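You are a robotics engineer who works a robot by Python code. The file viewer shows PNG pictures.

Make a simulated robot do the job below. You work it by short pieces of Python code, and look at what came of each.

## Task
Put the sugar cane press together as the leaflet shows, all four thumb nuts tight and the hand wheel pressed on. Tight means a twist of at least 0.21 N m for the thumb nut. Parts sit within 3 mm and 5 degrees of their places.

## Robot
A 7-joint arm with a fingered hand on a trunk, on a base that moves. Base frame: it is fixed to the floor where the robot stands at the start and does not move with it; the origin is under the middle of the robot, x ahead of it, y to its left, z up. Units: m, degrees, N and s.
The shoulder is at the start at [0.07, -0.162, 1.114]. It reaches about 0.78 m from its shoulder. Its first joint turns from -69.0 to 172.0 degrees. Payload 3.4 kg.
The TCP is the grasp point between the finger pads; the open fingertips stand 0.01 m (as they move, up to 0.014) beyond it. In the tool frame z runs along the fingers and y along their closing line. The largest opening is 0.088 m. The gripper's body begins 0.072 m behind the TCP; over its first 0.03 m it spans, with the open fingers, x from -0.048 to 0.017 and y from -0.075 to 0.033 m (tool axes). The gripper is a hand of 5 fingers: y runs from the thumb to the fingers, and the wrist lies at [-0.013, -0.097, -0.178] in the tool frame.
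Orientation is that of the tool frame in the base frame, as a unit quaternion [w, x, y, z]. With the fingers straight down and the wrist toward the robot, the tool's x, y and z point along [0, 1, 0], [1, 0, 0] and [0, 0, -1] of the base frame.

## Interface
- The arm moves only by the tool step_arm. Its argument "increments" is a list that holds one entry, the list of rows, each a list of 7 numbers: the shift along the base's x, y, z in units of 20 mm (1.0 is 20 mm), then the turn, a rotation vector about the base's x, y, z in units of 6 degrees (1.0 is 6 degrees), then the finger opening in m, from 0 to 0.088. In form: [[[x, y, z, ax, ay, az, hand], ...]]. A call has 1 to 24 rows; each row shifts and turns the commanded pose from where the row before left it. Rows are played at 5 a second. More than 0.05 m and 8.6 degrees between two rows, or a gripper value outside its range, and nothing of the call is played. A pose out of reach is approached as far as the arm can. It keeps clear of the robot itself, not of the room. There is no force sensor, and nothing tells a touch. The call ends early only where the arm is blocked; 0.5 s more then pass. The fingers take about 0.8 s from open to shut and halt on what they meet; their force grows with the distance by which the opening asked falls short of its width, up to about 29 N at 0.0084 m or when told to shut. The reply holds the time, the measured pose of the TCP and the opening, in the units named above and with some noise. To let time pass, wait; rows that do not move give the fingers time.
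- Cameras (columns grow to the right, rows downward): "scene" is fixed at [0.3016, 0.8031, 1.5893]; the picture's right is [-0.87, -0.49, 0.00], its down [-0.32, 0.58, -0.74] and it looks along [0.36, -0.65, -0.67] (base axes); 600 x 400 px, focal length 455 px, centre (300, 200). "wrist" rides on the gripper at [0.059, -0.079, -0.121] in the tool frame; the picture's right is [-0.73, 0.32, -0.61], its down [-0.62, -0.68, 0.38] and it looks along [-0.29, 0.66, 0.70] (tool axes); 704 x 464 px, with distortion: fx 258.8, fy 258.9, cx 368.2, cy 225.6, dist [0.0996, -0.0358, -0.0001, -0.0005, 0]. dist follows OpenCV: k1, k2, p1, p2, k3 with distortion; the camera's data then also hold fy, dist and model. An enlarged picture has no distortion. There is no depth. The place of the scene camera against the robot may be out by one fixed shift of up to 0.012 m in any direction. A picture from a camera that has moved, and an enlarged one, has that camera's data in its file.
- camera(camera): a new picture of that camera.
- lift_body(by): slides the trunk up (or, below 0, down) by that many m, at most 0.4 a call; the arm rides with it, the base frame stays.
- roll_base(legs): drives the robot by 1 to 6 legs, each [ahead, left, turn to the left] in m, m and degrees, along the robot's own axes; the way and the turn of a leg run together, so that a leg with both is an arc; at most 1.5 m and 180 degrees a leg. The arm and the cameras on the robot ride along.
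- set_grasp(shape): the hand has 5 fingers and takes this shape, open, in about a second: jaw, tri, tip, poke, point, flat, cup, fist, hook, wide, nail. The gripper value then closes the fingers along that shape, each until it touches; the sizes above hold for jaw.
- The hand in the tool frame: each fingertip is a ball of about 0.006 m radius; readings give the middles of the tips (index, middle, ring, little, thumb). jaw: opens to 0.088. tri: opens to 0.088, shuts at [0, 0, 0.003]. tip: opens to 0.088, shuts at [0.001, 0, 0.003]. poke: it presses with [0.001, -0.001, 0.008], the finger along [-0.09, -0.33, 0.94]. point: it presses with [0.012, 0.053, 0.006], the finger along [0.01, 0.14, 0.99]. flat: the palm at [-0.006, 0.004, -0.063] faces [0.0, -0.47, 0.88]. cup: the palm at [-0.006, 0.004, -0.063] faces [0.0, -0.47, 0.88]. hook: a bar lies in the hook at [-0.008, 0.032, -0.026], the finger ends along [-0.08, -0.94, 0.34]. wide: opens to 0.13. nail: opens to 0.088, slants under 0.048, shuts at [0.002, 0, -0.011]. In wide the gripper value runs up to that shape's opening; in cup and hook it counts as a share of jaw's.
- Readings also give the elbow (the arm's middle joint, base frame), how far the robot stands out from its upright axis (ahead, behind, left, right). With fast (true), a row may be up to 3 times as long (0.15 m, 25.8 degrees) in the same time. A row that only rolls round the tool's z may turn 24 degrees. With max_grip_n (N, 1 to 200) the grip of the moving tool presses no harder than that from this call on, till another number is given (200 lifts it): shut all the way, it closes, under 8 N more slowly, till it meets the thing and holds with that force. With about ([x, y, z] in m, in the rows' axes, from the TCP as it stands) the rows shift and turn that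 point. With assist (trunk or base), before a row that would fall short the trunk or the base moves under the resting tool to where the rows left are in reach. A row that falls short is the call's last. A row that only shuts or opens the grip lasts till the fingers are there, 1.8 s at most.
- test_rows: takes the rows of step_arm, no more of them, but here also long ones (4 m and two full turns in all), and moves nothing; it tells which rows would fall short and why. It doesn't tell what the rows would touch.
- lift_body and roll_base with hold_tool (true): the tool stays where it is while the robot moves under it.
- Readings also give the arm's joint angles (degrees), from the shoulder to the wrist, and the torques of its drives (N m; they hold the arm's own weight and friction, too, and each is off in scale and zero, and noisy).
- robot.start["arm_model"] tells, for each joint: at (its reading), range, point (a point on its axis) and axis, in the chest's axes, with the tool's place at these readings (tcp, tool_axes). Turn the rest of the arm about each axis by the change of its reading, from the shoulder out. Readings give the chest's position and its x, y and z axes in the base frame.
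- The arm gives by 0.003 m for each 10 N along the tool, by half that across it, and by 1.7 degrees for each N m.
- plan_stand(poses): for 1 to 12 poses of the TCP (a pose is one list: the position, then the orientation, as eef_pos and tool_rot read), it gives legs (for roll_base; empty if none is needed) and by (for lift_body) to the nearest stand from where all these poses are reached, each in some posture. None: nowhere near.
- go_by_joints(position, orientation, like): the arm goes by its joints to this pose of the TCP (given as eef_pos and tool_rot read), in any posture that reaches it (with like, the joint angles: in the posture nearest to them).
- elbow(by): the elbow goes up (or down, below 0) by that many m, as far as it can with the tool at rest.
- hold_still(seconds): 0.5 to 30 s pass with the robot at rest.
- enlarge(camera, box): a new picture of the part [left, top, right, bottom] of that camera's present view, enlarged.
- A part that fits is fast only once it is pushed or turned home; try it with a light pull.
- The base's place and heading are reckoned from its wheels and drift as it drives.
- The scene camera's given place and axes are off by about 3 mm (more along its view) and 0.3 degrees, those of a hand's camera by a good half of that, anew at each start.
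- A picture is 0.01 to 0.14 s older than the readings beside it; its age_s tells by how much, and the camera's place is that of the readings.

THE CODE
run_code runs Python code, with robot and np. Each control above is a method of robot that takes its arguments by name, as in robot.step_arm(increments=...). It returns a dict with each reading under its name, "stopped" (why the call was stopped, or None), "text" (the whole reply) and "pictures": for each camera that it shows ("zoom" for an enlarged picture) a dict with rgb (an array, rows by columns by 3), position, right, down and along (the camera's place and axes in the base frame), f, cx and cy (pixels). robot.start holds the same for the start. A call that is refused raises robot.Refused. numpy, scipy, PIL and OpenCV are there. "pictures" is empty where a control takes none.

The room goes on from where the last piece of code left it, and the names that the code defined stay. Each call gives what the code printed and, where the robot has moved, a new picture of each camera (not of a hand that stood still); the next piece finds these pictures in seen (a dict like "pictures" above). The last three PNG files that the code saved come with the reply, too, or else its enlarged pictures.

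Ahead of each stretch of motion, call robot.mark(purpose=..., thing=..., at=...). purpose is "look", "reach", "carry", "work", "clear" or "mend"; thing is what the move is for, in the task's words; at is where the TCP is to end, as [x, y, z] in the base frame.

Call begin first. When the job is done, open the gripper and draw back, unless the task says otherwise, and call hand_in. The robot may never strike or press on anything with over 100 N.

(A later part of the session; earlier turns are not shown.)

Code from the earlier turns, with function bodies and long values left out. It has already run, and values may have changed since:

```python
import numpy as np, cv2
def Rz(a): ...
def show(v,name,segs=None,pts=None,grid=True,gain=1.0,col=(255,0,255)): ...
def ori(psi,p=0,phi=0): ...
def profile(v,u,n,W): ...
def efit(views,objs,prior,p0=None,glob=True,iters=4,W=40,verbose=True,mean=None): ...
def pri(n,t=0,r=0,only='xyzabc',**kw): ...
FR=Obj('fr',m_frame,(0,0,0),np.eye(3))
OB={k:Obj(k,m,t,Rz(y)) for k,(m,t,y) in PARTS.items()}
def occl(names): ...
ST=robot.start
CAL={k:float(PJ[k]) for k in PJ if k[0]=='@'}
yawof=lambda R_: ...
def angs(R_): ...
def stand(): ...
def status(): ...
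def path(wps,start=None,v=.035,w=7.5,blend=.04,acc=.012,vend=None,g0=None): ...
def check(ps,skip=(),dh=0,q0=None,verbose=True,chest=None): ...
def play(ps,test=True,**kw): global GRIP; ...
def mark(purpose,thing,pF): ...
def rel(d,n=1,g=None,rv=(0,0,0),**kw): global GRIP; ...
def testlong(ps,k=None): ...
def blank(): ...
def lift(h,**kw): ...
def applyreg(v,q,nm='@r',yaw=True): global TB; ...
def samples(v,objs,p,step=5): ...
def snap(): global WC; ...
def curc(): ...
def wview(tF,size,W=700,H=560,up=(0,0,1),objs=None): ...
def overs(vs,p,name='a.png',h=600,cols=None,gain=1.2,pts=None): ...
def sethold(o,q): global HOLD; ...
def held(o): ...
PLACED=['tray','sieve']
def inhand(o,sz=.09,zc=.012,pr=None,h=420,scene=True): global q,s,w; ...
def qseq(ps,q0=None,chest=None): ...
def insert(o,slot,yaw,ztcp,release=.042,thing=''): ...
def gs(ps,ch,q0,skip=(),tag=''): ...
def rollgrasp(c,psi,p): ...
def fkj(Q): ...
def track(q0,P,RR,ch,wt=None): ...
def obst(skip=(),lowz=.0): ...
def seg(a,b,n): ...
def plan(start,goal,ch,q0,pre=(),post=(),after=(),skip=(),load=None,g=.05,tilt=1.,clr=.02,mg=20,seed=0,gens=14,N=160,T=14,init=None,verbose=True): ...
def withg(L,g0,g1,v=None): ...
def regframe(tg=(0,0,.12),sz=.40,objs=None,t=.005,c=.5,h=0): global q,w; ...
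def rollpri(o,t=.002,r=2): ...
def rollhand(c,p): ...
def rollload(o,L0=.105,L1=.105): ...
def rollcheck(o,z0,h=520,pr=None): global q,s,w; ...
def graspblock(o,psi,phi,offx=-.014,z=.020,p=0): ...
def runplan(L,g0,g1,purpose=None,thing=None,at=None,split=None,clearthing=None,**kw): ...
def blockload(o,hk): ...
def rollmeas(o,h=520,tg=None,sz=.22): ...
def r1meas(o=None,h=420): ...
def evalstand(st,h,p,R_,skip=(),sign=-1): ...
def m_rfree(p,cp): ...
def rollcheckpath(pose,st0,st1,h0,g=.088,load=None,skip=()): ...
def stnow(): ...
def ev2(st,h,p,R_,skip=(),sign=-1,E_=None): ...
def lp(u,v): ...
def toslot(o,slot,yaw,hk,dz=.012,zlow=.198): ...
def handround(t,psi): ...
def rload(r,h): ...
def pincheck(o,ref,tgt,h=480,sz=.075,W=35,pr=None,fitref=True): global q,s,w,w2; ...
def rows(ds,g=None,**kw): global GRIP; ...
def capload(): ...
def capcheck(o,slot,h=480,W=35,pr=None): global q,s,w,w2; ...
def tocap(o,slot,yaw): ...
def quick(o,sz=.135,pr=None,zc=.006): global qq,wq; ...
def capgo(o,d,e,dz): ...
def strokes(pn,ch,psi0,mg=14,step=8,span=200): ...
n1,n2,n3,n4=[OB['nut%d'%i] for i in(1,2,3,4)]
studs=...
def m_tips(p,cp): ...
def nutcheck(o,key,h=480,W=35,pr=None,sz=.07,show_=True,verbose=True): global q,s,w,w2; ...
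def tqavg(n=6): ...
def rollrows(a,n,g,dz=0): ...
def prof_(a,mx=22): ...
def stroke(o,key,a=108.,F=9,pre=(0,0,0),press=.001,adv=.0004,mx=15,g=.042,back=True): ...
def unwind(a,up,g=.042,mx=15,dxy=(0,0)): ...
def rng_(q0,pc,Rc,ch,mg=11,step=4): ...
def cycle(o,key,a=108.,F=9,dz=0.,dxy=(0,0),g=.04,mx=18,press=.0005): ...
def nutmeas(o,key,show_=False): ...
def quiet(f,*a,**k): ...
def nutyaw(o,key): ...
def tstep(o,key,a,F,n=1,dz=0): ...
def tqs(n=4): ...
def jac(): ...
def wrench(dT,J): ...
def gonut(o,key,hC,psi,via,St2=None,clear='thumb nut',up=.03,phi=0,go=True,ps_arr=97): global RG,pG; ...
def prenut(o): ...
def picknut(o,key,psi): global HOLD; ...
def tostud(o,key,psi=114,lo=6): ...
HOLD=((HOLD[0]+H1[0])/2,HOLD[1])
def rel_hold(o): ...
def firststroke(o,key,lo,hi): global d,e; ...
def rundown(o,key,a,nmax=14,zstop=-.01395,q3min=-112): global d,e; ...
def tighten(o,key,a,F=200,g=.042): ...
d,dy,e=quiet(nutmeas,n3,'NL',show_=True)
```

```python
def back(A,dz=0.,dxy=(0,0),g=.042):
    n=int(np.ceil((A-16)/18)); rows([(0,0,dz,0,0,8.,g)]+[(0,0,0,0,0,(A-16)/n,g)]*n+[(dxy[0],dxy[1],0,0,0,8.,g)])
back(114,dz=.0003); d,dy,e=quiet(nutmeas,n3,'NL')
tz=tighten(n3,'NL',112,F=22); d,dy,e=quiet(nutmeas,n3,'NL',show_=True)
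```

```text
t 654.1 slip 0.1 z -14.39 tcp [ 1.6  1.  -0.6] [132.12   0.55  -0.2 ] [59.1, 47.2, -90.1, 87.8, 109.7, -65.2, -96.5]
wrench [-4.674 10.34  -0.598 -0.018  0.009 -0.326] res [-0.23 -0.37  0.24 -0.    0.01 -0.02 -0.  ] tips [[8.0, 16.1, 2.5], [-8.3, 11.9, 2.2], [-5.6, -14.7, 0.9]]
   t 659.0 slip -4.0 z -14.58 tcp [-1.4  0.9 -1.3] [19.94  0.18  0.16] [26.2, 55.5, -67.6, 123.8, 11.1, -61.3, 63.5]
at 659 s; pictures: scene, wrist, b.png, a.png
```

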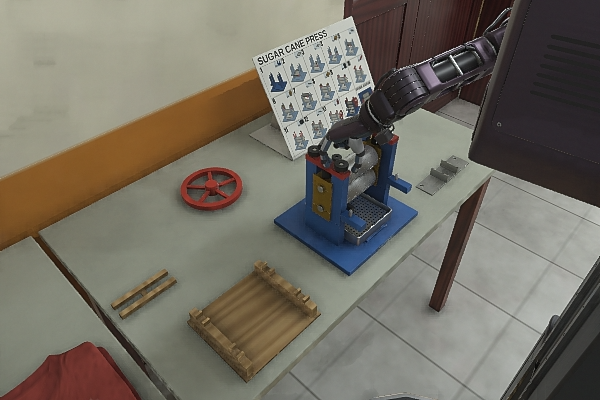

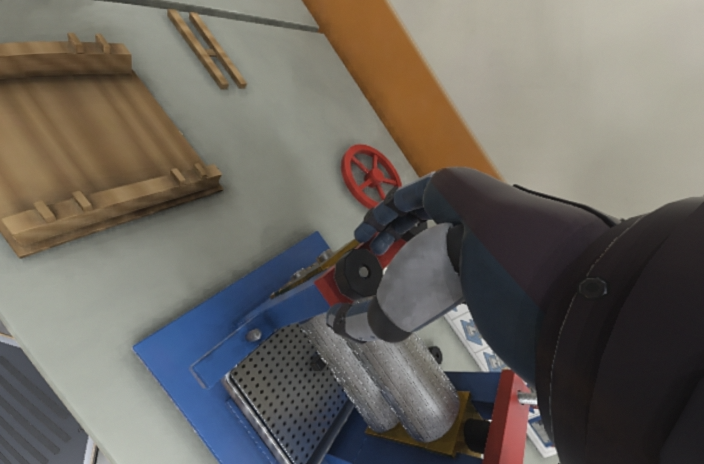

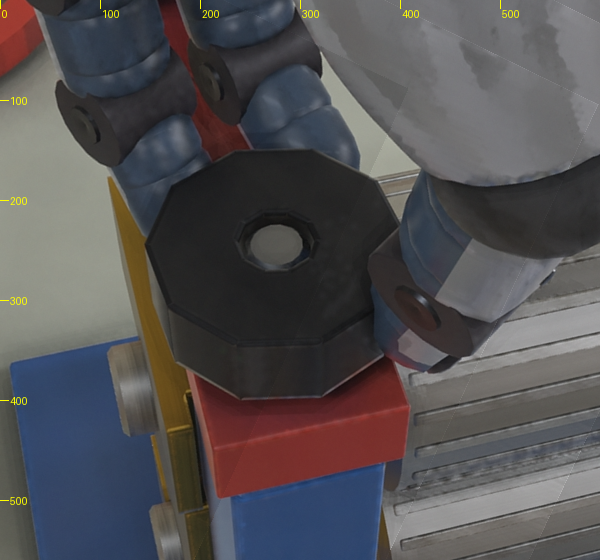

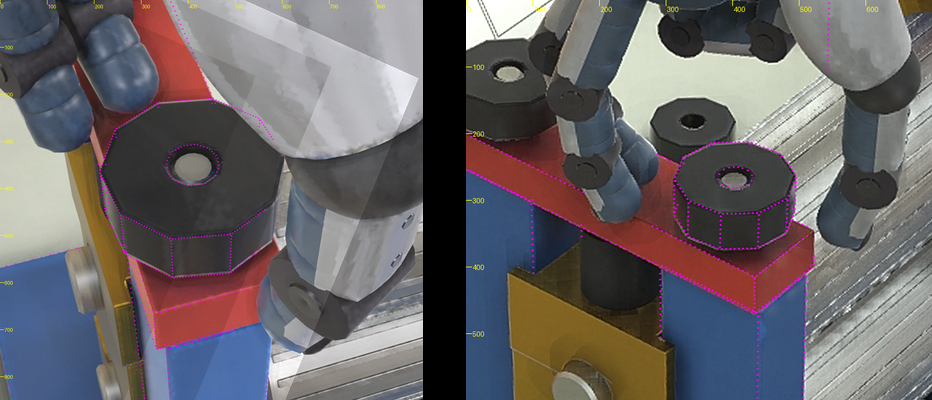

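```python
PLACED.append('nut3'); pc,Rc=curc(); tp=studs['FL']+[0,0,-.0005]
mark('reach','thumb nut',tp)
ps=path([(pc+[0,0,.022],ori(28),.044),(tp+[0,0,.022],ori(72),.044),(tp,ori(80),.044,.012)],start=curc(),v=.025,w=8,acc=.008,blend=.012); check(ps); gs(ps,stand(),np.array(ST['joint angles']))
play(ps); snap(); d,dy,e=quiet(nutmeas,n4,'FL',show_=True)
if np.abs(e[:2]).max()<.003 and e[2]>-.002 and e[2]<.002:
    mark('work','thumb nut',tp); tz=tighten(n4,'FL',52,F=22); n4.R=Rz(30)@n4.R; d,dy,e=quiet(nutmeas,n4,'FL',show_=True)
```

```text
rows 11 margin 19 bad [] {'fing': (0.0031, 'nut30', 0), 'arm': (0.4158, 'feed2', 0), 'palm': (0.4249, 'wallback', 9), 'wrist': (0.1264, 'stud1-1', 11)} q [ 48.  51. -74.  89.  93. -44. -49.]
           margin  19@2/11 j4 step 19 q4min  89  [ 51.  52. -79.  89.  95. -42. -50.]
   t 661.7 slip -0.1 z -14.65 tcp [ 2.   0.4 -0.1] [80.16 -0.05 -0.12] [54.3, 52.0, -83.8, 89.3, 97.1, -39.1, -50.2]
wrench [-1.624  0.379  1.866  0.023 -0.029 -0.286] res [-0.63  0.3   0.11  0.11 -0.03  0.03  0.  ] tips [[7.5, 12.7, 3.2], [-5.5, 13.9, 2.2], [-7.7, -18.0, 1.2]]
   t 665.8 slip -2.5 z -14.75 tcp [0.5 0.6 0.3] [27.93  0.07 -0.01] [38.9, 52.9, -71.2, 108.0, 27.6, -48.6, 46.8]
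at 666 s; pictures: scene, wrist, b.png, a.png
```

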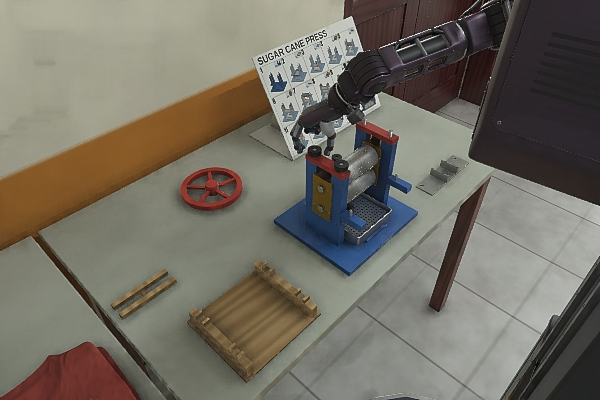

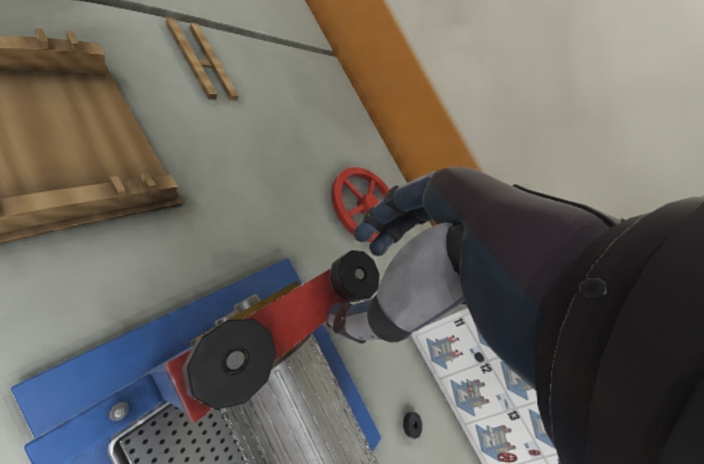

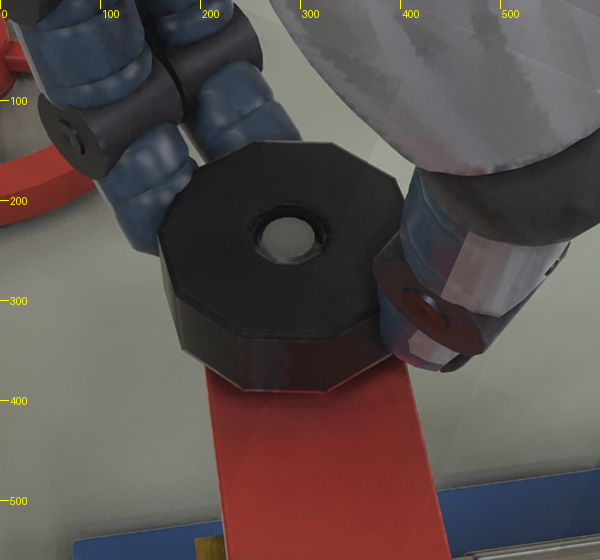

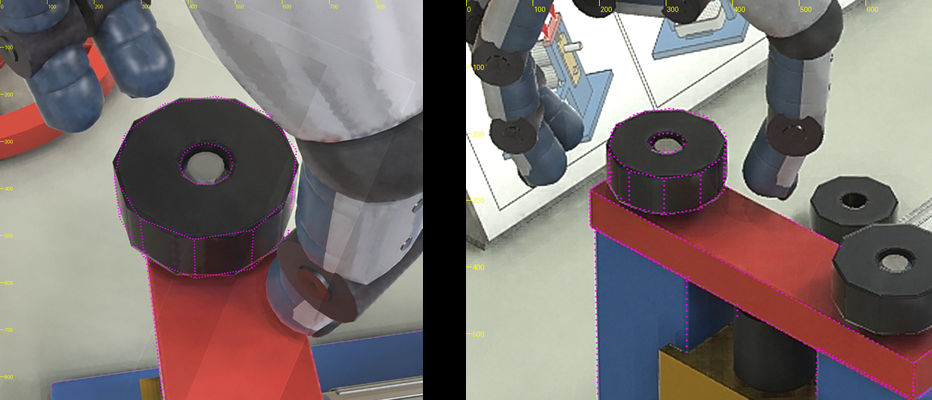

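```python
def yawfit(o,key):
    fit=[OB[k] for k in PLACED if k[:3]=='cap']; w_=wview(o.t+[0,0,.008],.06,800,760,objs=[o]+occl([k for k in PLACED if k!=o.n])); y0=yawof(o.R); R0=o.R.copy(); best=[]
    for a in np.arange(-18,18,1.):
        o.R=Rz(y0+a); idx,t,u,n=samples(w_,w_['objs'],CAL); g=profile(w_,u,n,5).max(1); best.append((np.mean(g/(g+2)),a))
    o.R=R0; a=max(best)[1]; return a,np.round([b[0] for b in best],2)
a,sc=yawfit(n4,'FL'); print(a,sc); n4.R=Rz(yawof(n4.R)+a)
N2=(-.44,.01,8)
T={'nut2':[(n2.t+[0,0,.0138],ori(a)) for a in(-10,10,30,50)],'nut1':[(n1.t+[0,0,.0138],ori(a)) for a in(-80,-50,-20,10,40)]}
E_=obst()
for st in[N2,(-.42,.01,8),(-.42,-.04,0),(-.40,-.08,-8),(-.44,-.1,-10)]:
    for k,L in T.items():
        out=[]
        for p_,R_ in L:
            r=[(ev2(st,h,p_,R_,E_=E_,sign=0),h) for h in(.42,.46,.5,.55,.6,.64)]; r=[(round(a[0]*1000),h) for a,h in r if a]; out.append((int(angs(R_)[0]),max(r) if r else None))
        print(st,k,out)
blank()
```

```text
-12.0 [0.76 0.76 0.77 0.77 0.78 0.78 0.79 0.78 0.77 0.76 0.76 0.75 0.74 0.72 0.72 0.72 0.71 0.71 0.71 0.71 0.71 0.71 0.71 0.71 0.71 0.71 0.71 0.71 0.7
 0.7  0.71 0.71 0.72 0.72 0.73 0.75]
(-0.44, 0.01, 8) nut2 [(-10, (34, 0.46)), (10, (58, 0.42)), (30, (70, 0.5)), (50, (70, 0.46))]
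(-0.44, 0.01, 8) nut1 [(-80, (70, 0.64)), (-50, (70, 0.64)), (-20, (70, 0.6)), (10, (70, 0.55)), (40, (70, 0.5))]
(-0.42, 0.01, 8) nut2 [(-10, (37, 0.46)), (10, (61, 0.42)), (30, (70, 0.5)), (50, (70, 0.5))]
(-0.42, 0.01, 8) nut1 [(-80, (70, 0.64)), (-50, (70, 0.64)), (-20, (70, 0.6)), (10, (70, 0.55)), (40, (70, 0.5))]
(-0.42, -0.04, 0) nut2 [(-10, (37, 0.42)), (10, (62, 0.42)), (30, (70, 0.5)), (50, (70, 0.46))]
(-0.42, -0.04, 0) nut1 [(-80, (70, 0.64)), (-50, (70, 0.64)), (-20, (70, 0.64)), (10, (70, 0.6)), (40, (70, 0.55))]
(-0.4, -0.08, -8) nut2 [(-10, (38, 0.42)), (10, (65, 0.42)), (30, (70, 0.5)), (50, (70, 0.46))]
(-0.4, -0.08, -8) nut1 [(-80, (70, 0.64)), (-50, (70, 0.64)), (-20, (70, 0.64)), (10, (70, 0.64)), (40, (70, 0.6))]
(-0.44, -0.1, -10) nut2 [(-10, (30, 0.42)), (10, (58, 0.42)), (30, (70, 0.42)), (50, (56, 0.42))]
(-0.44, -0.1, -10) nut1 [(-80, (70, 0.64)), (-50, (70, 0.64)), (-20, (70, 0.64)), (10, (70, 0.64)), (40, (70, 0.6))]
at 666 s; pictures: z.png
```

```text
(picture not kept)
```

```python
ny=yawof(n2.R); psi=min([ny+18+36*k for k in range(-12,12)],key=lambda a:abs(a-38)); print(psi)
if gonut(n2,'FR',.5,psi,[(np.array([.13,-.15,.25]),ori(psi+20)),(np.array([.06,-.1,.285]),ori(95))],St2=N2,ps_arr=114):
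    w=wview((.12,-.14,.02),.3,900,900,objs=[FR,n2]+occl(PLACED)); q=efit([w],None,pri('@r',.008,.15,c=.6,z=.002),p0=CAL,W=50); applyreg(w,q); overs([w],q,'b.png',h=400); prenut(n2)
```

```text
23.489129905779077
plan cost 0.24 len 0.16 (direct 0.16) margin 14 (step 24/25 j6) hand 0.022 arm 0.047 tilt 1 yaw 1 q [ 53.  47. -75.  70.  62. -32.  13.] end [ 58.  45. -78.  77. 109. -67. -87.]
rows 4 margin 49 bad [] {'fing': (0.0053, 'table', 4), 'wrist': (0.0282, 'capR0', 0), 'arm': (0.184, 'feed2', 4)} q [ 48.  37. -77.  51.  74. -22.  -3.]
drive clearance [0.108 0.099 0.093 0.089 0.088 0.089 0.09  0.093 0.099 0.108 0.116]
           margin  30@2/9 j6 step  8 q4min  70  [ 53.  47. -76.  70.  62. -32.  14.]
t 669.1 tcp [0.1703 0.0039 0.2331] ang [23.28  0.81 -0.07] open 0.044 q [52.6, 47.1, -75.1, 71.0, 59.9, -32.4, 15.5] elbow [-0.135 -0.149  0.511] chest [-0.441  0.179  0.645] 7.9 stopped None
t 673.8 tcp [ 0.1712 -0.1632  0.0891] ang [23.28  0.81 -0.07] open 0.044 q [52.4, 47.0, -74.9, 70.9, 59.7, -32.4, 15.5] elbow [-0.134 -0.319  0.366] chest [-0.441  0.009  0.502] 7.9 stopped None
n 180 inl 0.93 @r_x=0.74(0.65) @r_y=-1.05(0.58) @r_z=0.79(0.90) @r_a=-0.02(0.15) @r_b=-0.01(0.15) @r_c=-0.10(0.12)
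reg: tcp moved [ 0.7 -1.3  0.8] tilt -0.02 -0.01 yaw -0.1
n 503 inl 0.83 @r_x=1.49(0.38) @r_y=-0.43(0.43) @r_z=-2.40(0.33) @r_a=0.01(0.11) @r_b=0.04(0.11) @r_c=-0.00(0.12) nut2_c=-1.53(0.24)
reg: tcp moved [ 1.4 -0.4 -2.5] tilt 0.01 0.04 yaw -0.0
yaw 3.957403567819329
at 674 s; pictures: scene, wrist, b.png, a.png
```

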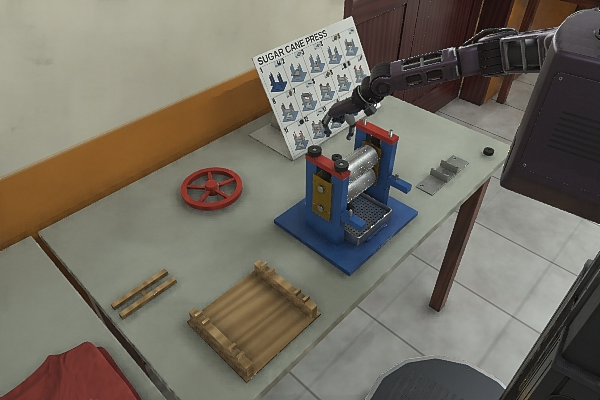

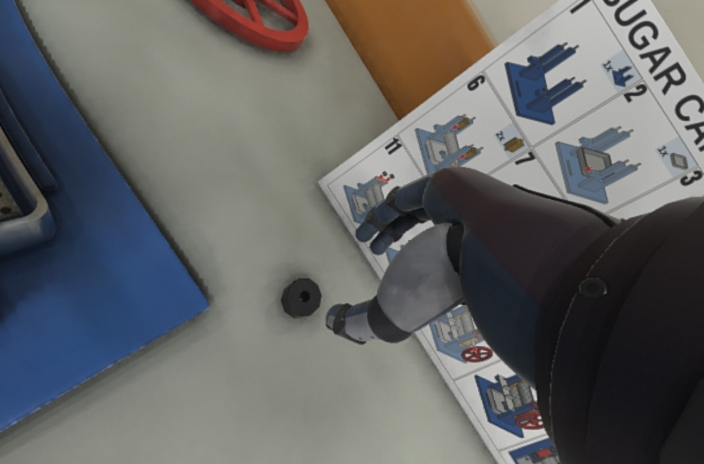

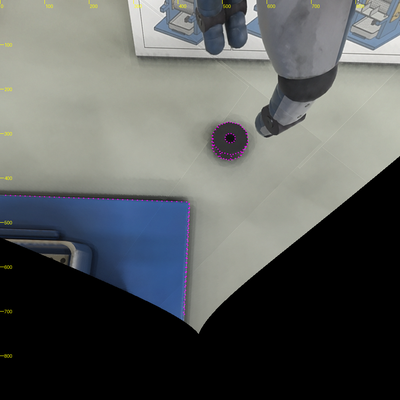

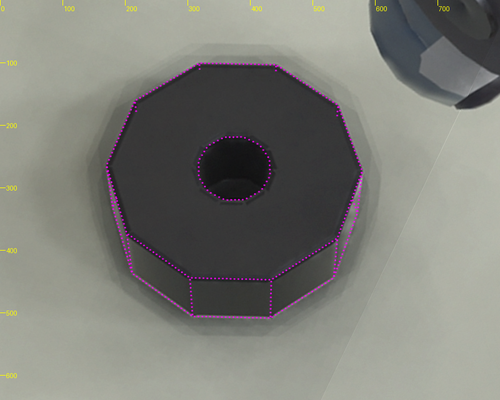

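```python
if picknut(n2,'FR',22):
    lift(.642); snap(); held(n2); d=tostud(n2,'FR',psi=110,lo=8)
    pc,Rc=curc(); print(rng_(np.array(ST['joint angles']),pc-[0,0,.02],Rc,stand())); print(rel_hold(n2))
```

```text
rows 6 margin 48 bad [] {'fing': (0.0053, 'table', 6), 'wrist': (0.0276, 'capR0', 1), 'arm': (0.1843, 'feed2', 6)} q [ 48.  37. -76.  52.  68. -22.   3.]
  miss cam [-0.8 -0.5 -2.5] eef [-0.9 -0.4 -3.3] deg [0.11 0.29 0.21]
open 0.0243 [[0.0071, 0.0166, 0.0032], [-0.0066, 0.0167, 0.0027], [-0.0219, -0.0062, -0.0463], [-0.0298, -0.0069, -0.0526], [0.0, -0.0205, 0.0024]]
  miss cam [-0.6  0.1  1.3] eef [-0.9 -0.  -0.2] deg [ 0.06 -0.07  0.08]
n 301 inl 0.76 nut2_x=-0.52(0.33) nut2_y=0.48(0.08) nut2_z=-1.50(0.32) nut2_a=1.63(0.30) nut2_b=2.30(0.34) nut2_c=-2.78(0.35)
[ 0.1723 -0.1648  0.0298] [1.79 2.15 1.29] hold [ 0.0009 -0.0007  0.0131]
[-0.0387  0.0396 -0.9985]
plan cost 0.32 len 0.19 (direct 0.19) margin 15 (step 13/25 j6) hand 0.020 arm 0.169 tilt 1 yaw -2 q [ 57.  46. -78.  79. 108. -64. -83.] end [ 35.  49. -67. 112.  17. -66.  68.]
           margin  17@19/21 j6 step  6 q4min  60  [ 58.  46. -80.  79. 109. -64. -83.]
t 684.9 tcp [ 0.0376 -0.0837  0.257 ] ang [109.51   0.32  -0.36] open 0.0236 q [56.2, 46.0, -76.6, 79.4, 107.3, -64.4, -82.3] elbow [-0.127 -0.314  0.514] chest [-0.438  0.009  0.64 ] 7.8 stopped None
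n 2041 inl 0.84 @r_x=-0.25(0.12) @r_y=-1.53(0.13) @r_z=1.60(0.16) @r_a=0.04(0.04) @r_b=0.09(0.03) @r_c=0.14(0.04) @q_x=0.00(0.23) @q_y=0.27(0.34) @q_z=-0.07(0.26) nut2_x=0.04(0.08) nut2_y=-0.46(0.12) nut2_z=1.00(0.12) nut2_a=1.93(0.27) nut2_b=-0.69(0.29) nut2_c=-0.09(0.26)
nut [2.23 0.17 8.67] axis [0.36 0.63] yaw 88.4 tips [[7.4, 16.3, 2.6], [-8.0, 15.1, 3.1], [-0.4, -18.8, 1.9]]
[(8, np.float64(1.70158005592128), np.float64(64.4)), (-104, np.float64(2.2299972417283853), np.float64(33.34394931726741))]
(array([-0.    , -0.    ,  0.0138]), array([ 0.0383, -0.0846,  0.2593]))
at 685 s; pictures: scene, wrist, a.png
```

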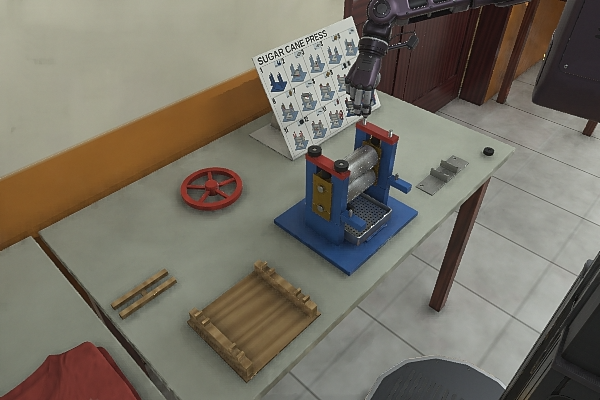

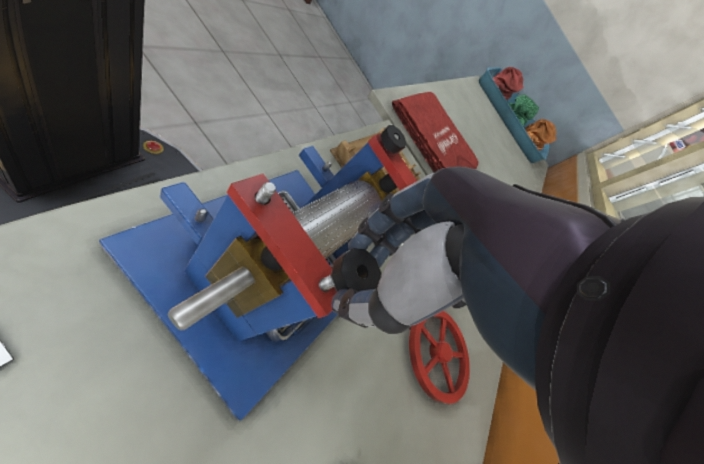

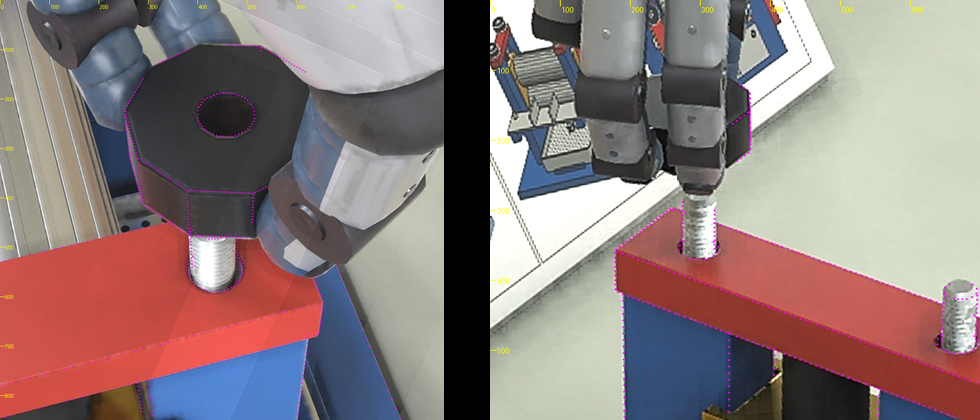

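```python
def onstud(o,key):
    global d
    P=pri(o.n,.001,1.2,c=3)
    applyreg(w,q); sethold(o,q); rows([(-d[0]/2,-d[1]/2,-(d[2]-.0028)/2)]*2); held(o); d=nutcheck(o,key,h=300,pr=P,verbose=False)
    for i in range(2):
        if np.hypot(*d[:2])<.0009: break
        applyreg(w,q); sethold(o,q); rows([(-d[0]*.9,-d[1]*.9,min(0,.0012-d[2]))]); held(o); d=nutcheck(o,key,h=300,pr=P,verbose=False)
    if np.hypot(*d[:2])>.001: return False
    applyreg(w,q); sethold(o,q); tq=np.array(ST['joint torques']); a=d[2]+.0033
    rows([(-d[0]*.6,-d[1]*.6,-a/2),(0,0,-a/2)]); held(o); F_=wrench(np.array(ST['joint torques'])-tq,jac())[0]; print('F',F_.round(1)); d=nutcheck(o,key,h=300,pr=P,verbose=False)
    if d[2]>-.0015 or F_[2]<-4: return False
    applyreg(w,q); sethold(o,q); a=.0098+d[2]+.0006
    rows([(0,0,-a*.35),(0,0,-a*.4),(0,0,-a*.25)]); held(o); print('F',wrench(np.array(ST['joint torques'])-tq,jac())[0].round(1)); d=nutcheck(o,key,h=420,pr=P,verbose=False); return True
print(onstud(n2,'FR')); status()
```

```text
reg: tcp moved [-0.7 -1.4  1.6] tilt 0.04 0.09 yaw 0.14
nut [-0.84 -0.39  2.26] axis [-0.26  0.11] yaw 88.1 tips [[7.4, 16.3, 2.6], [-8.0, 15.1, 3.1], [-0.4, -18.8, 1.9]]
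reg: tcp moved [-0.1  0.4  0.6] tilt -0.02 -0.02 yaw -0.07
nut [-0.07 -0.3   1.9 ] axis [-0.32  0.3 ] yaw 88.6 tips [[7.4, 16.3, 2.6], [-8.0, 15.1, 3.1], [-0.4, -18.8, 1.9]]
reg: tcp moved [-0.4 -0.5 -0.2] tilt -0.01 0.03 yaw 0.08
F [-0.2  0.3 -0.2  0.  -0.   0. ]
nut [-0.02  0.12 -2.91] axis [-0.61  0.22] yaw 88.5 tips [[7.4, 16.3, 2.6], [-8.0, 15.1, 3.1], [-0.4, -18.8, 1.9]]
reg: tcp moved [-0.1 -0.2  0.4] tilt 0.04 -0.04 yaw 0.01
F [-0.1  1.  -0.7  0.  -0.1 -0.1]
nut [ -0.35  -0.07 -10.06] axis [-0.24 -0.9 ] yaw 89.0 tips [[7.4, 16.3, 2.6], [-8.0, 15.1, 3.1], [0.6, -19.6, 2.7]]
True
t 687.8 tcp [ 0.0337 -0.0841  0.241 ] ang [109.67   0.32  -0.36] open 0.023 q [54.2, 44.8, -76.6, 77.3, 106.9, -63.1, -84.2] elbow [-0.125 -0.311  0.507] chest [-0.44   0.005  0.643] 8.0 stopped None
at 688 s; pictures: scene, wrist, a.png
```

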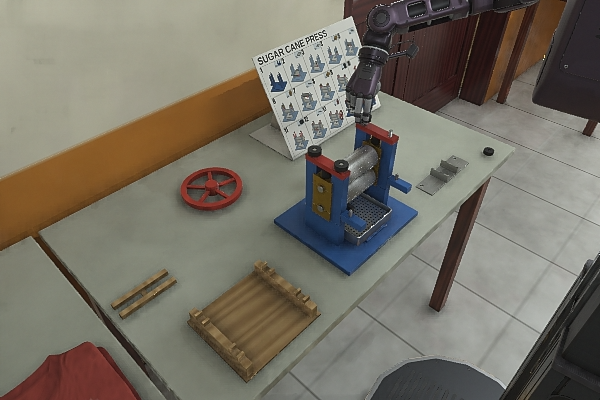

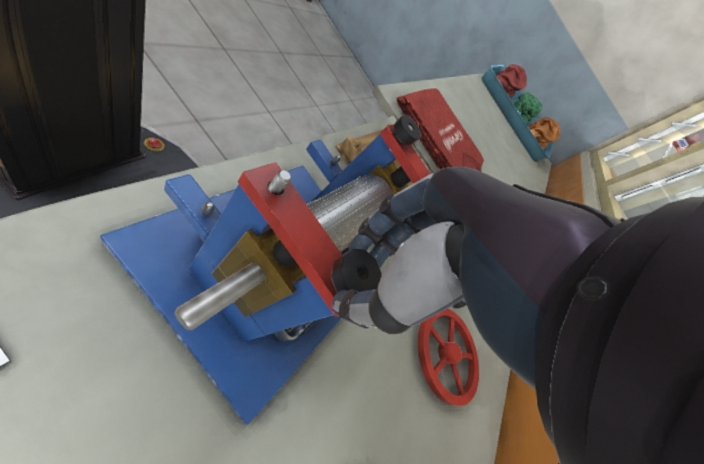

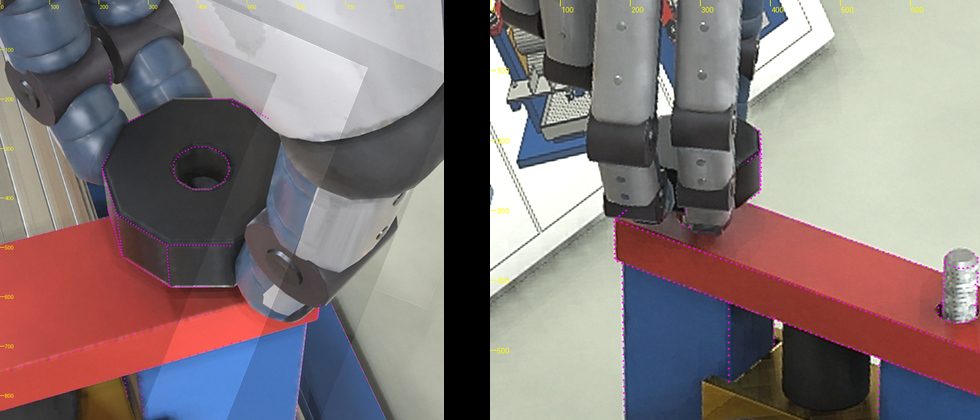

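```python
firststroke(n2,'FR',6,117); rundown(n2,'FR',111,nmax=6,q3min=-101)
```

```text
reg: tcp moved [ 1.3  0.8 -0.6] tilt 0.1 0.03 yaw -0.14
   t 694.2 slip 2.6 z -10.27 tcp [-0.3  0.3  1.9] [117.35   0.21  -0.36] [57.8, 42.6, -81.5, 73.1, 110.7, -66.6, -92.7]
   t 700.2 slip 5.0 z -10.40 tcp [-0.6 -0.1  1.5] [117.41   0.31  -0.19] [59.5, 42.7, -84.7, 72.9, 112.8, -65.3, -93.4]
   t 705.8 slip 10.5 z -10.77 tcp [1.  0.9 0.7] [117.1    0.47  -0.42] [59.0, 42.5, -84.0, 72.4, 112.8, -65.4, -93.7]
   t 711.8 slip 5.3 z -11.09 tcp [-0.1 -0.8  1.2] [117.43   0.34  -0.4 ] [59.2, 42.7, -84.5, 72.7, 112.8, -65.2, -93.9]
   t 717.6 slip 4.1 z -11.34 tcp [0.9 0.5 1.8] [117.24   0.42  -0.23] [59.4, 42.4, -84.4, 72.4, 113.0, -65.5, -93.6]
   t 723.1 slip 11.6 z -11.86 tcp [-0.6  1.   0.9] [117.35   0.61  -0.32] [58.7, 42.5, -83.6, 72.5, 112.6, -65.6, -93.7]
   t 728.5 slip -12.3 z -12.16 tcp [-0.3  0.7 -0.2] [117.42   0.18  -0.25] [58.9, 42.3, -84.0, 72.4, 112.1, -65.5, -93.4]
at 728 s; pictures: scene, wrist, a.png
```

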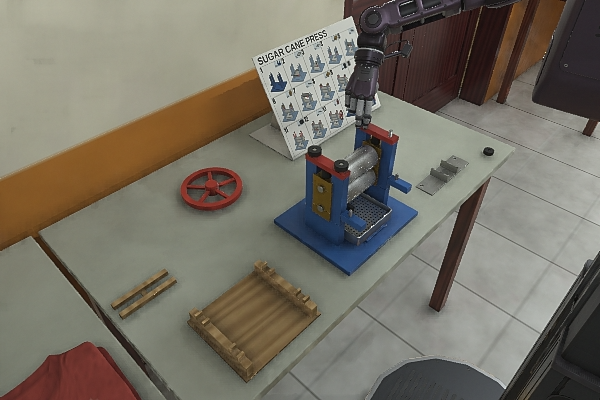

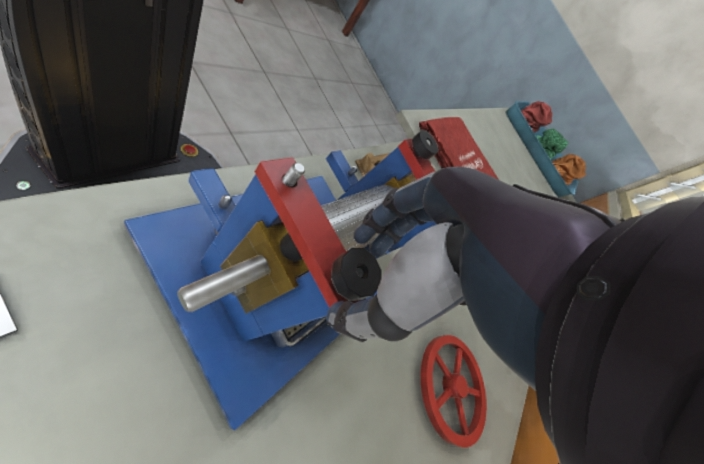

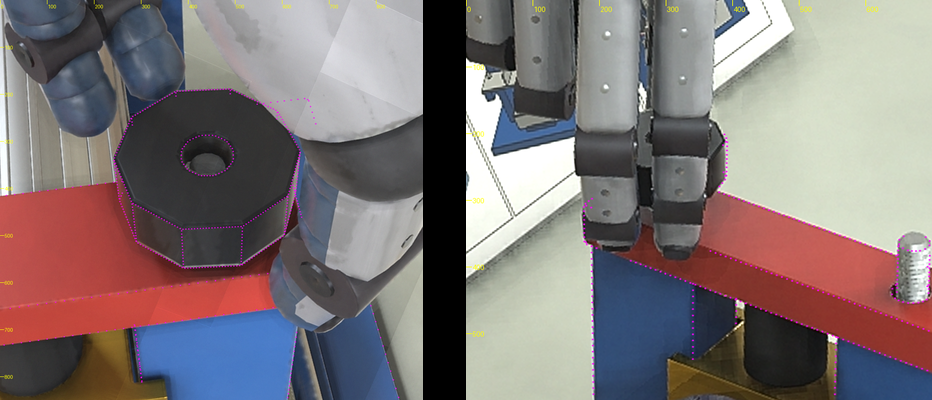

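```python
rundown(n2,'FR',111,nmax=8,zstop=-.01415,q3min=-101)
```

```text
t 734.2 slip 3.8 z -12.47 tcp [-0.2 -0.4 -0.2] [117.09   0.35  -0.35] [58.9, 42.4, -84.0, 72.4, 112.4, -65.3, -93.5]
   t 739.9 slip 4.5 z -12.94 tcp [ 1.2  1.6 -0.1] [117.4    0.54  -0.24] [60.0, 42.1, -85.6, 71.8, 114.0, -65.1, -94.2]
   t 745.0 slip 12.4 z -12.99 tcp [ 0.6  0.4 -1.1] [117.43   0.59  -0.2 ] [59.1, 42.1, -84.4, 71.6, 113.3, -65.5, -94.5]
   t 750.8 slip 14.4 z -13.43 tcp [ 1.3  0.7 -0.4] [117.19   0.58  -0.4 ] [59.4, 42.2, -84.9, 71.8, 113.5, -65.0, -94.2]
   t 756.3 slip 7.5 z -13.83 tcp [ 0.8  0.8 -0.9] [117.33   0.49  -0.29] [59.5, 42.2, -85.1, 71.9, 113.5, -65.0, -94.2]
   t 761.7 slip 3.8 z -14.09 tcp [ 0.3 -0.3 -0.4] [117.33   0.3   -0.26] [60.6, 42.5, -86.9, 72.4, 114.4, -64.4, -94.2]
   t 767.5 slip 9.8 z -14.39 tcp [ 0.2  0.2 -0.8] [117.2    0.46  -0.04] [60.4, 42.3, -86.6, 72.1, 114.4, -64.6, -94.1]
at 767 s; pictures: scene, wrist, a.png
```

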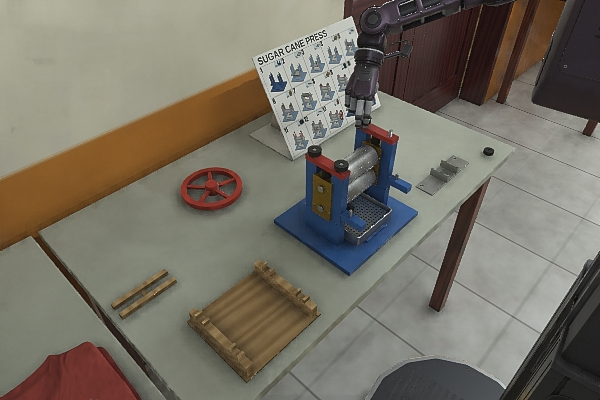

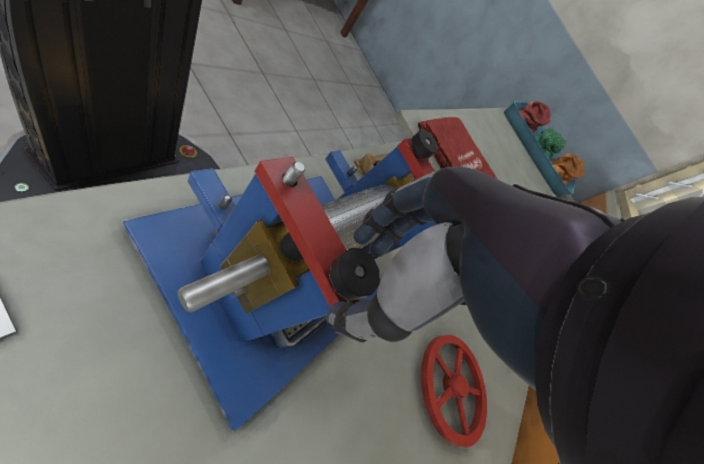

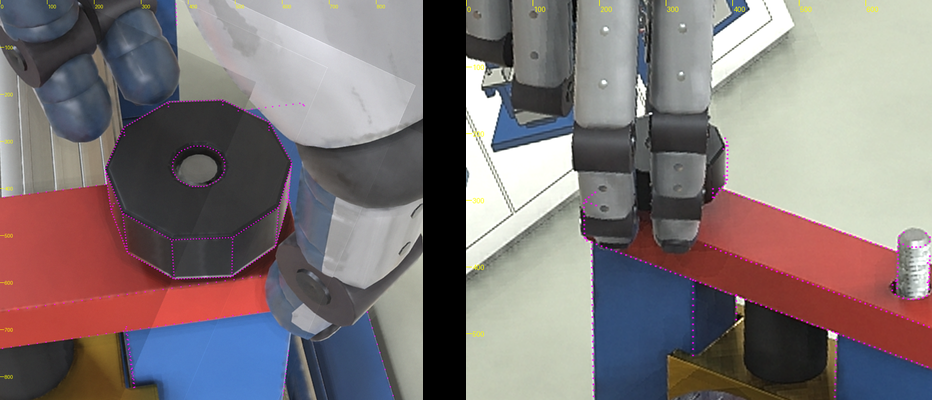

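```python
tz=tighten(n2,'FR',108,F=24); d,dy,e=quiet(nutmeas,n2,'FR',show_=True)
```

```text
wrench [-0.851  3.102  5.249 -0.048  0.004 -0.366] res [-0.09 -0.65  0.16 -0.01 -0.   -0.05 -0.  ] tips [[8.1, 14.1, 3.0], [-9.1, 14.1, 2.9], [-5.7, -17.2, 1.3]]
   t 772.5 slip -6.1 z -14.61 tcp [-0.3  1.8 -0.5] [ 9.35  0.2  -0.09] [39.6, 49.7, -73.4, 111.7, 16.8, -64.1, 70.4]
at 773 s; pictures: scene, wrist, b.png, a.png
```

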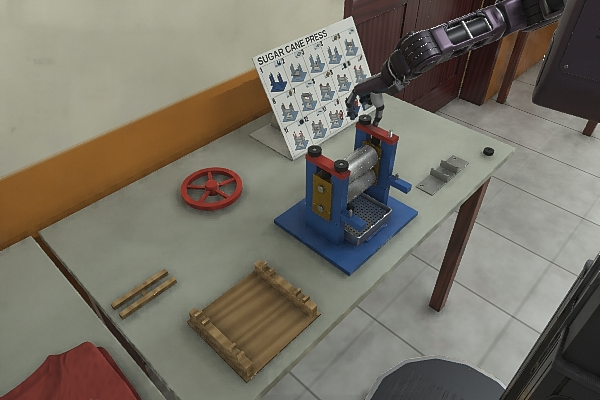

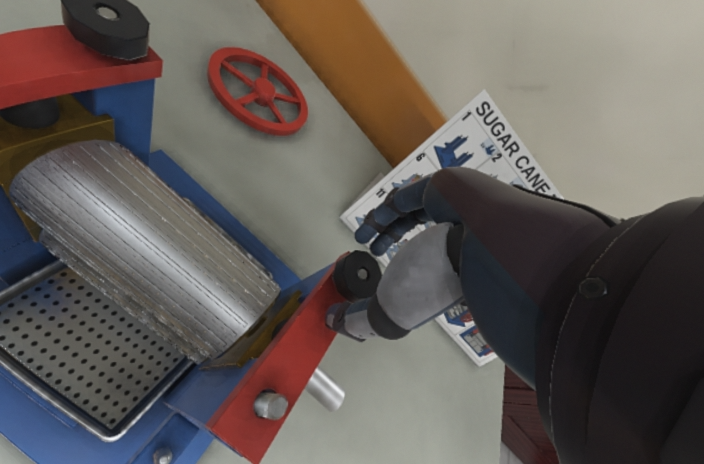

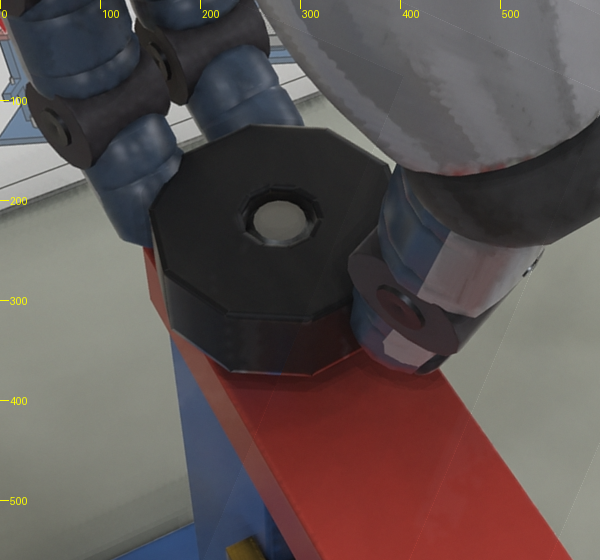

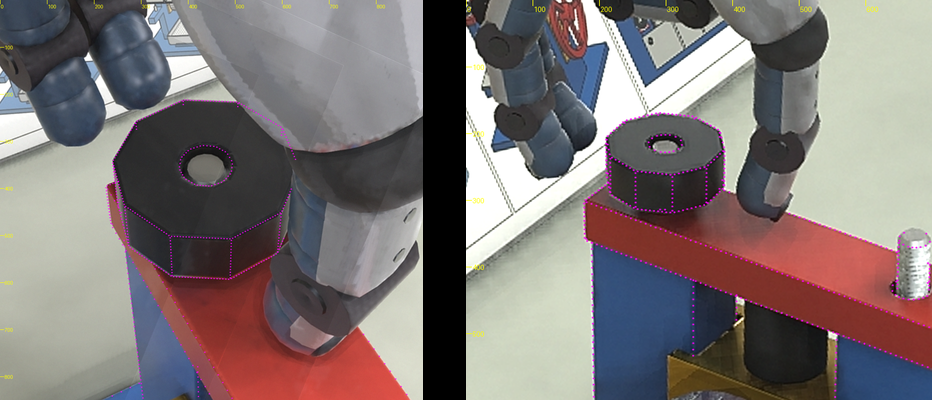

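```python
PLACED.append('nut2'); ny=yawof(n1.R); print([round(ny+18+36*k) for k in range(-5,4)])
for hC in(.64,.58):
  for psi in [a for a in [ny+18+36*k for k in range(-8,8)] if -65<a<30]:
    print(hC,round(psi),end=' '); gonut(n1,'NR',hC,psi,[(np.array([-.1,-.35,.2]),ori(psi*.6+45)),(np.array([-.05,-.15,.28]),ori(100))],ps_arr=118,go=False)
blank()
```

```text
[-172, -136, -100, -64, -28, 8, 44, 80, 116]
0.64 -64 plan cost 2.39 len 0.50 (direct 0.48) margin 17 (step 27/34 j3) hand 0.025 arm 0.169 tilt 3 yaw 9 q [ 11.  69. -78.  74.   7. -41. 144.] end [  79.   51. -117.   97.  123.  -45.  -89.]
rows 4 margin 26 bad [] {'wrist': (0.1018, 'feed1', 4), 'fing': (0.0053, 'table', 4), 'arm': (0.4508, 'nut30', 4)} q [ 12.  52. -80.  44.   3. -28. 146.]
0.64 -28 plan cost 1.92 len 0.49 (direct 0.48) margin 0 (step 30/31 j6) hand 0.021 arm 0.180 tilt 5 yaw 22 q [-29.  54.  -9.  67.   8. -11.  72.] end [ 30.  45. -45.  97. -92.  81. 103.]
rows 4 margin 28 bad [] {'wrist': (0.1218, 'feed1', 4), 'fing': (0.0053, 'table', 4), 'arm': (0.4495, 'nut30', 4)} q [ -5.  42. -22.  30.   1.   8.  72.]
0.64 8 plan cost 8.41 len 0.50 (direct 0.48) margin -3 (step 26/27 j6) hand 0.024 arm 0.182 tilt 5 yaw -39 q [-42.  61.   4.  71. -56.  14. 113.] end [ 28.  43. -40.  97. -94.  84. 102.]
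rows 4 margin 36 bad [2, 3, 4] {'fing': (0.0053, 'table', 4), 'wrist': (0.3313, 'plate', 4), 'arm': (0.4751, 'nut30', 1), 'palm': (0.3389, 'r21', 2)} q [-14.  47.   3.  38. -54.  37.  86.]
0.58 -64 plan cost 2.33 len 0.46 (direct 0.46) margin 17 (step 27/34 j3) hand 0.024 arm 0.170 tilt 4 yaw 9 q [ 13.  80. -79.  89.  10. -45. 143.] end [  79.   51. -118.   97.  124.  -44.  -89.]
rows 4 margin 29 bad [] {'wrist': (0.1018, 'feed1', 4), 'fing': (0.0053, 'table', 4), 'arm': (0.4443, 'nut30', 4)} q [  9.  66. -75.  69.   6. -39. 143.]
0.58 -28 plan cost 1.24 len 0.47 (direct 0.46) margin -2 (step 30/31 j6) hand 0.023 arm 0.180 tilt 7 yaw 14 q [-35.  78. -29.  83. -28. -21. 139.] end [ 29.  44. -42.  97. -93.  83. 103.]
rows 4 margin 30 bad [] {'wrist': (0.1218, 'feed1', 4), 'fing': (0.0053, 'table', 4), 'arm': (0.4463, 'nut30', 4)} q [-17.  61. -37.  62. -40. -12. 138.]
0.58 8 plan cost 0.65 len 0.47 (direct 0.46) margin 17 (step 26/27 j6) hand 0.024 arm 0.177 tilt 4 yaw 8 q [ -4.  80. -69.  66.  55.  26.  35.] end [ 50.  53. -75.  97. -78.  64. 101.]
rows 4 margin 35 bad [] {'fing': (0.0053, 'table', 4), 'wrist': (0.3313, 'plate', 4), 'arm': (0.3599, 'capR0', 4), 'palm': (0.3389, 'r21', 2)} q [  5.  62. -77.  37.  41.  34.  48.]
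at 773 s; pictures: z.png
```

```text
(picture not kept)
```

```python
if gonut(n1,'NR',.641,-60,None): prenut(n1)
```

```text
plan cost 0.54 len 0.48 (direct 0.48) margin 18 (step 0/16 j6) hand 0.022 arm 0.173 tilt 2 yaw -1 q [  2.  69. -67.  73.   3. -38. 139.] end [  4.  59. -66.  58.  -1. -32. 139.]
rows 4 margin 33 bad [] {'wrist': (0.1017, 'feed1', 4), 'fing': (0.0053, 'table', 4)} q [  5.  50. -64.  43.  -4. -25. 138.]
           margin  14@2/20 j6 step  6 q4min  73  [  5.  69. -71.  73.   3. -38. 142.]
t 778.3 tcp [-0.1238 -0.4957  0.0837] ang [-59.68   0.91  -0.13] open 0.0433 q [1.8, 67.8, -65.2, 72.6, 3.2, -38.7, 137.7] elbow [-0.289 -0.415  0.502] chest [-0.441  0.006  0.64 ] 8.0 stopped None
t 778.3 tcp [-0.1238 -0.4957  0.0837] ang [-59.68   0.91  -0.13] open 0.0433 q [1.8, 67.8, -65.2, 72.6, 3.2, -38.7, 137.7] elbow [-0.289 -0.415  0.502] chest [-0.441  0.006  0.64 ] 8.0 stopped None
n 496 inl 0.82 @r_x=-0.87(0.42) @r_y=0.67(0.38) @r_z=-0.32(0.32) @r_a=0.07(0.11) @r_b=-0.01(0.11) @r_c=-0.00(0.12) nut1_c=-2.67(0.24)
reg: tcp moved [-0.9  0.8 -0.4] tilt 0.07 -0.01 yaw -0.0
yaw -13.005890235900733
at 778 s; pictures: scene, wrist, a.png
```

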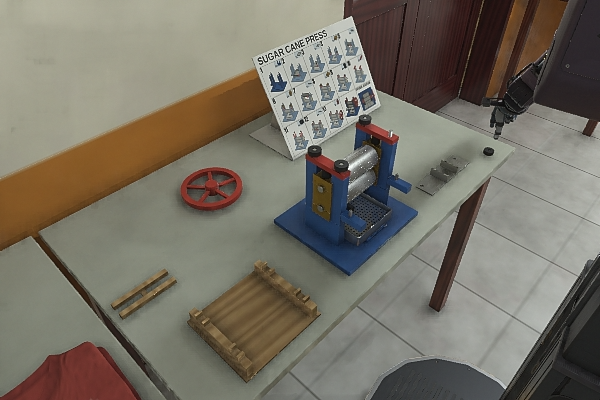

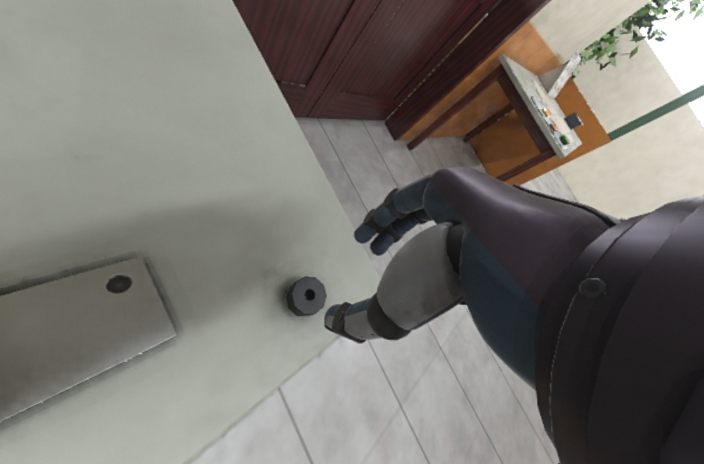

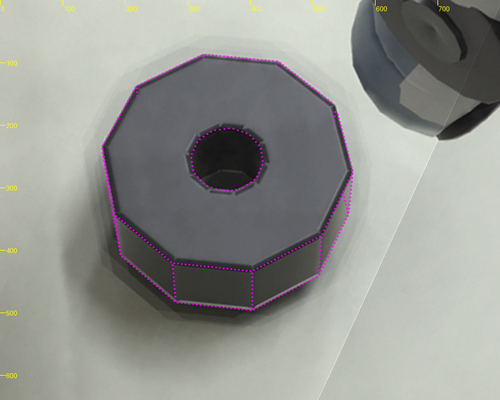

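```python
if picknut(n1,'NR',-65):
    psi=108; R_=ori(psi); p_=studs['NR']+[0,0,.007]-R_@HOLD[0]; top=(p_+[0,0,.022],R_); best=None
    for sd in range(3):
        B_=plan(curc(),top,stand(),np.array(ST['joint angles']),post=[(p_,R_)],after=[([(p_-[0,0,.02],R_),(p_-[0,0,.02],ori(60)),(p_-[0,0,.02],ori(18))],stand())],skip=[n1.n],load=rload(.0148,.0158),tilt=.5,clr=.02,g=.03,seed=sd,T=22)
        if best is None or B_[3]<best[3]: best=B_
    B_=best; ps=path(withg(B_[0],0,0),start=curc(),v=.034,w=7,acc=.008); Q=track(np.array(ST['joint angles']),np.array([a[0] for a in ps])[None],np.array([a[1] for a in ps])[None],stand())[0][0]
    print(np.c_[[a[0].round(3) for a in ps],[angs(a[1]).round(0) for a in ps],Q.round(0)][::2]); testlong(ps)
```

```text
rows 6 margin 33 bad [] {'wrist': (0.1021, 'feed1', 6), 'fing': (0.0053, 'table', 6), 'arm': (0.4514, 'nut30', 6)} q [  7.  50. -65.  43.   3. -28. 135.]
  miss cam [ 0.6 -1.3  0.2] eef [ 1.6 -1.8  0.3] deg [0.28 0.14 0.01]
open 0.0183 [[0.0082, 0.0149, 0.0034], [-0.0068, 0.0161, 0.0024], [-0.0209, -0.0061, -0.0493], [-0.0305, -0.0066, -0.0539], [-0.0007, -0.02, 0.0026]]
  miss cam [1.1 0.  0.8] eef [ 0.2 -2.   0.4] deg [-0.15 -0.11 -0.05]
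n 285 inl 0.78 nut1_x=0.51(0.08) nut1_y=-1.39(0.27) nut1_z=-0.67(0.27) nut1_a=1.16(0.31) nut1_b=1.74(0.33) nut1_c=1.09(0.24)
[-0.1227 -0.4983  0.0301] [  0.64   1.81 -11.96] hold [ 0.     -0.0009  0.0146]
[ 0.0186  0.0431 -0.9989]
plan cost 0.65 len 0.49 (direct 0.48) margin 17 (step 31/32 j6) hand 0.019 arm 0.132 tilt 9 yaw 1 q [ 55.  56. -83. 100. 103. -54. -70.] end [ 25.  55. -65. 125.  12. -64.  64.]
plan cost 0.65 len 0.49 (direct 0.48) margin 17 (step 31/32 j6) hand 0.020 arm 0.132 tilt 7 yaw 4 q [ 55.  56. -83. 100. 103. -54. -70.] end [ 25.  55. -65. 125.  12. -64.  64.]
plan cost 0.65 len 0.49 (direct 0.48) margin 17 (step 31/32 j6) hand 0.020 arm 0.132 tilt 8 yaw 2 q [ 54.  56. -82. 100. 102. -54. -70.] end [ 25.  55. -65. 125.  12. -64.  63.]
[[ -0.122  -0.499   0.045 -65.      1.      0.      5.     58.    -66.     57.      6.    -35.    136.   ]
 [ -0.116  -0.479   0.06  -59.      0.     -1.      5.     62.    -67.     67.      4.    -38.    134.   ]
 [ -0.106  -0.446   0.085 -50.     -2.     -2.      6.     68.    -68.     79.      3.    -41.    129.   ]
 [ -0.096  -0.411   0.111 -40.     -3.     -2.      8.     72.    -70.     89.      3.    -42.    122.   ]
 [ -0.088  -0.378   0.135 -31.     -5.     -2.     11.     75.    -71.     97.      4.    -43.    114.   ]
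 [ -0.079  -0.345   0.158 -21.     -6.     -2.     14.     77.    -72.    104.      6.    -42.    104.   ]
 [ -0.071  -0.309   0.181 -10.     -7.     -1.     18.     79.    -72.    110.     10.    -41.     93.   ]
 [ -0.065  -0.278   0.2     0.     -8.     -0.     22.     79.    -73.    114.     15.    -40.     81.   ]
 [ -0.059  -0.243   0.221  12.     -8.      0.     27.     79.    -74.    118.     22.    -39.     67.   ]
 [ -0.054  -0.211   0.238  23.     -7.      1.     32.     78.    -75.    120.     30.    -39.     52.   ]
 [ -0.05   -0.184   0.252  33.     -7.      1.     37.     76.    -76.    121.     39.    -39.     38.   ]
 [ -0.047  -0.162   0.262  43.     -6.      1.     41.     74.    -77.    121.     47.    -39.     25.   ]
 [ -0.044  -0.143   0.27   52.     -6.      1.     45.     72.    -79.    120.     56.    -39.     12.   ]
 [ -0.042  -0.127   0.276  61.     -5.      2.     49.     70.    -80.    119.     66.    -40.     -2.   ]
 [ -0.04   -0.114   0.28   71.     -4.      2.     52.     67.    -82.    116.     75.    -41.    -17.   ]
 [ -0.039  -0.104   0.282  80.     -3.      2.     54.     65.    -82.    114.     84.    -43.    -31.   ]
 [ -0.038  -0.096   0.283  89.     -2.      1.     55.     63.    -82.    110.     92.    -47.    -44.   ]
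 [ -0.037  -0.09    0.282  98.     -1.      1.     55.     60.    -81.    107.     98.    -51.    -56.   ]
 [ -0.036  -0.084   0.278 107.     -0.      0.     55.     57.    -81.    103.    102.    -55.    -67.   ]
 [ -0.036  -0.084   0.258 108.     -0.      0.     54.     56.    -82.    100.    102.    -54.    -70.   ]]
every row is in reach
at 782 s; pictures: scene, wrist, a.png
```

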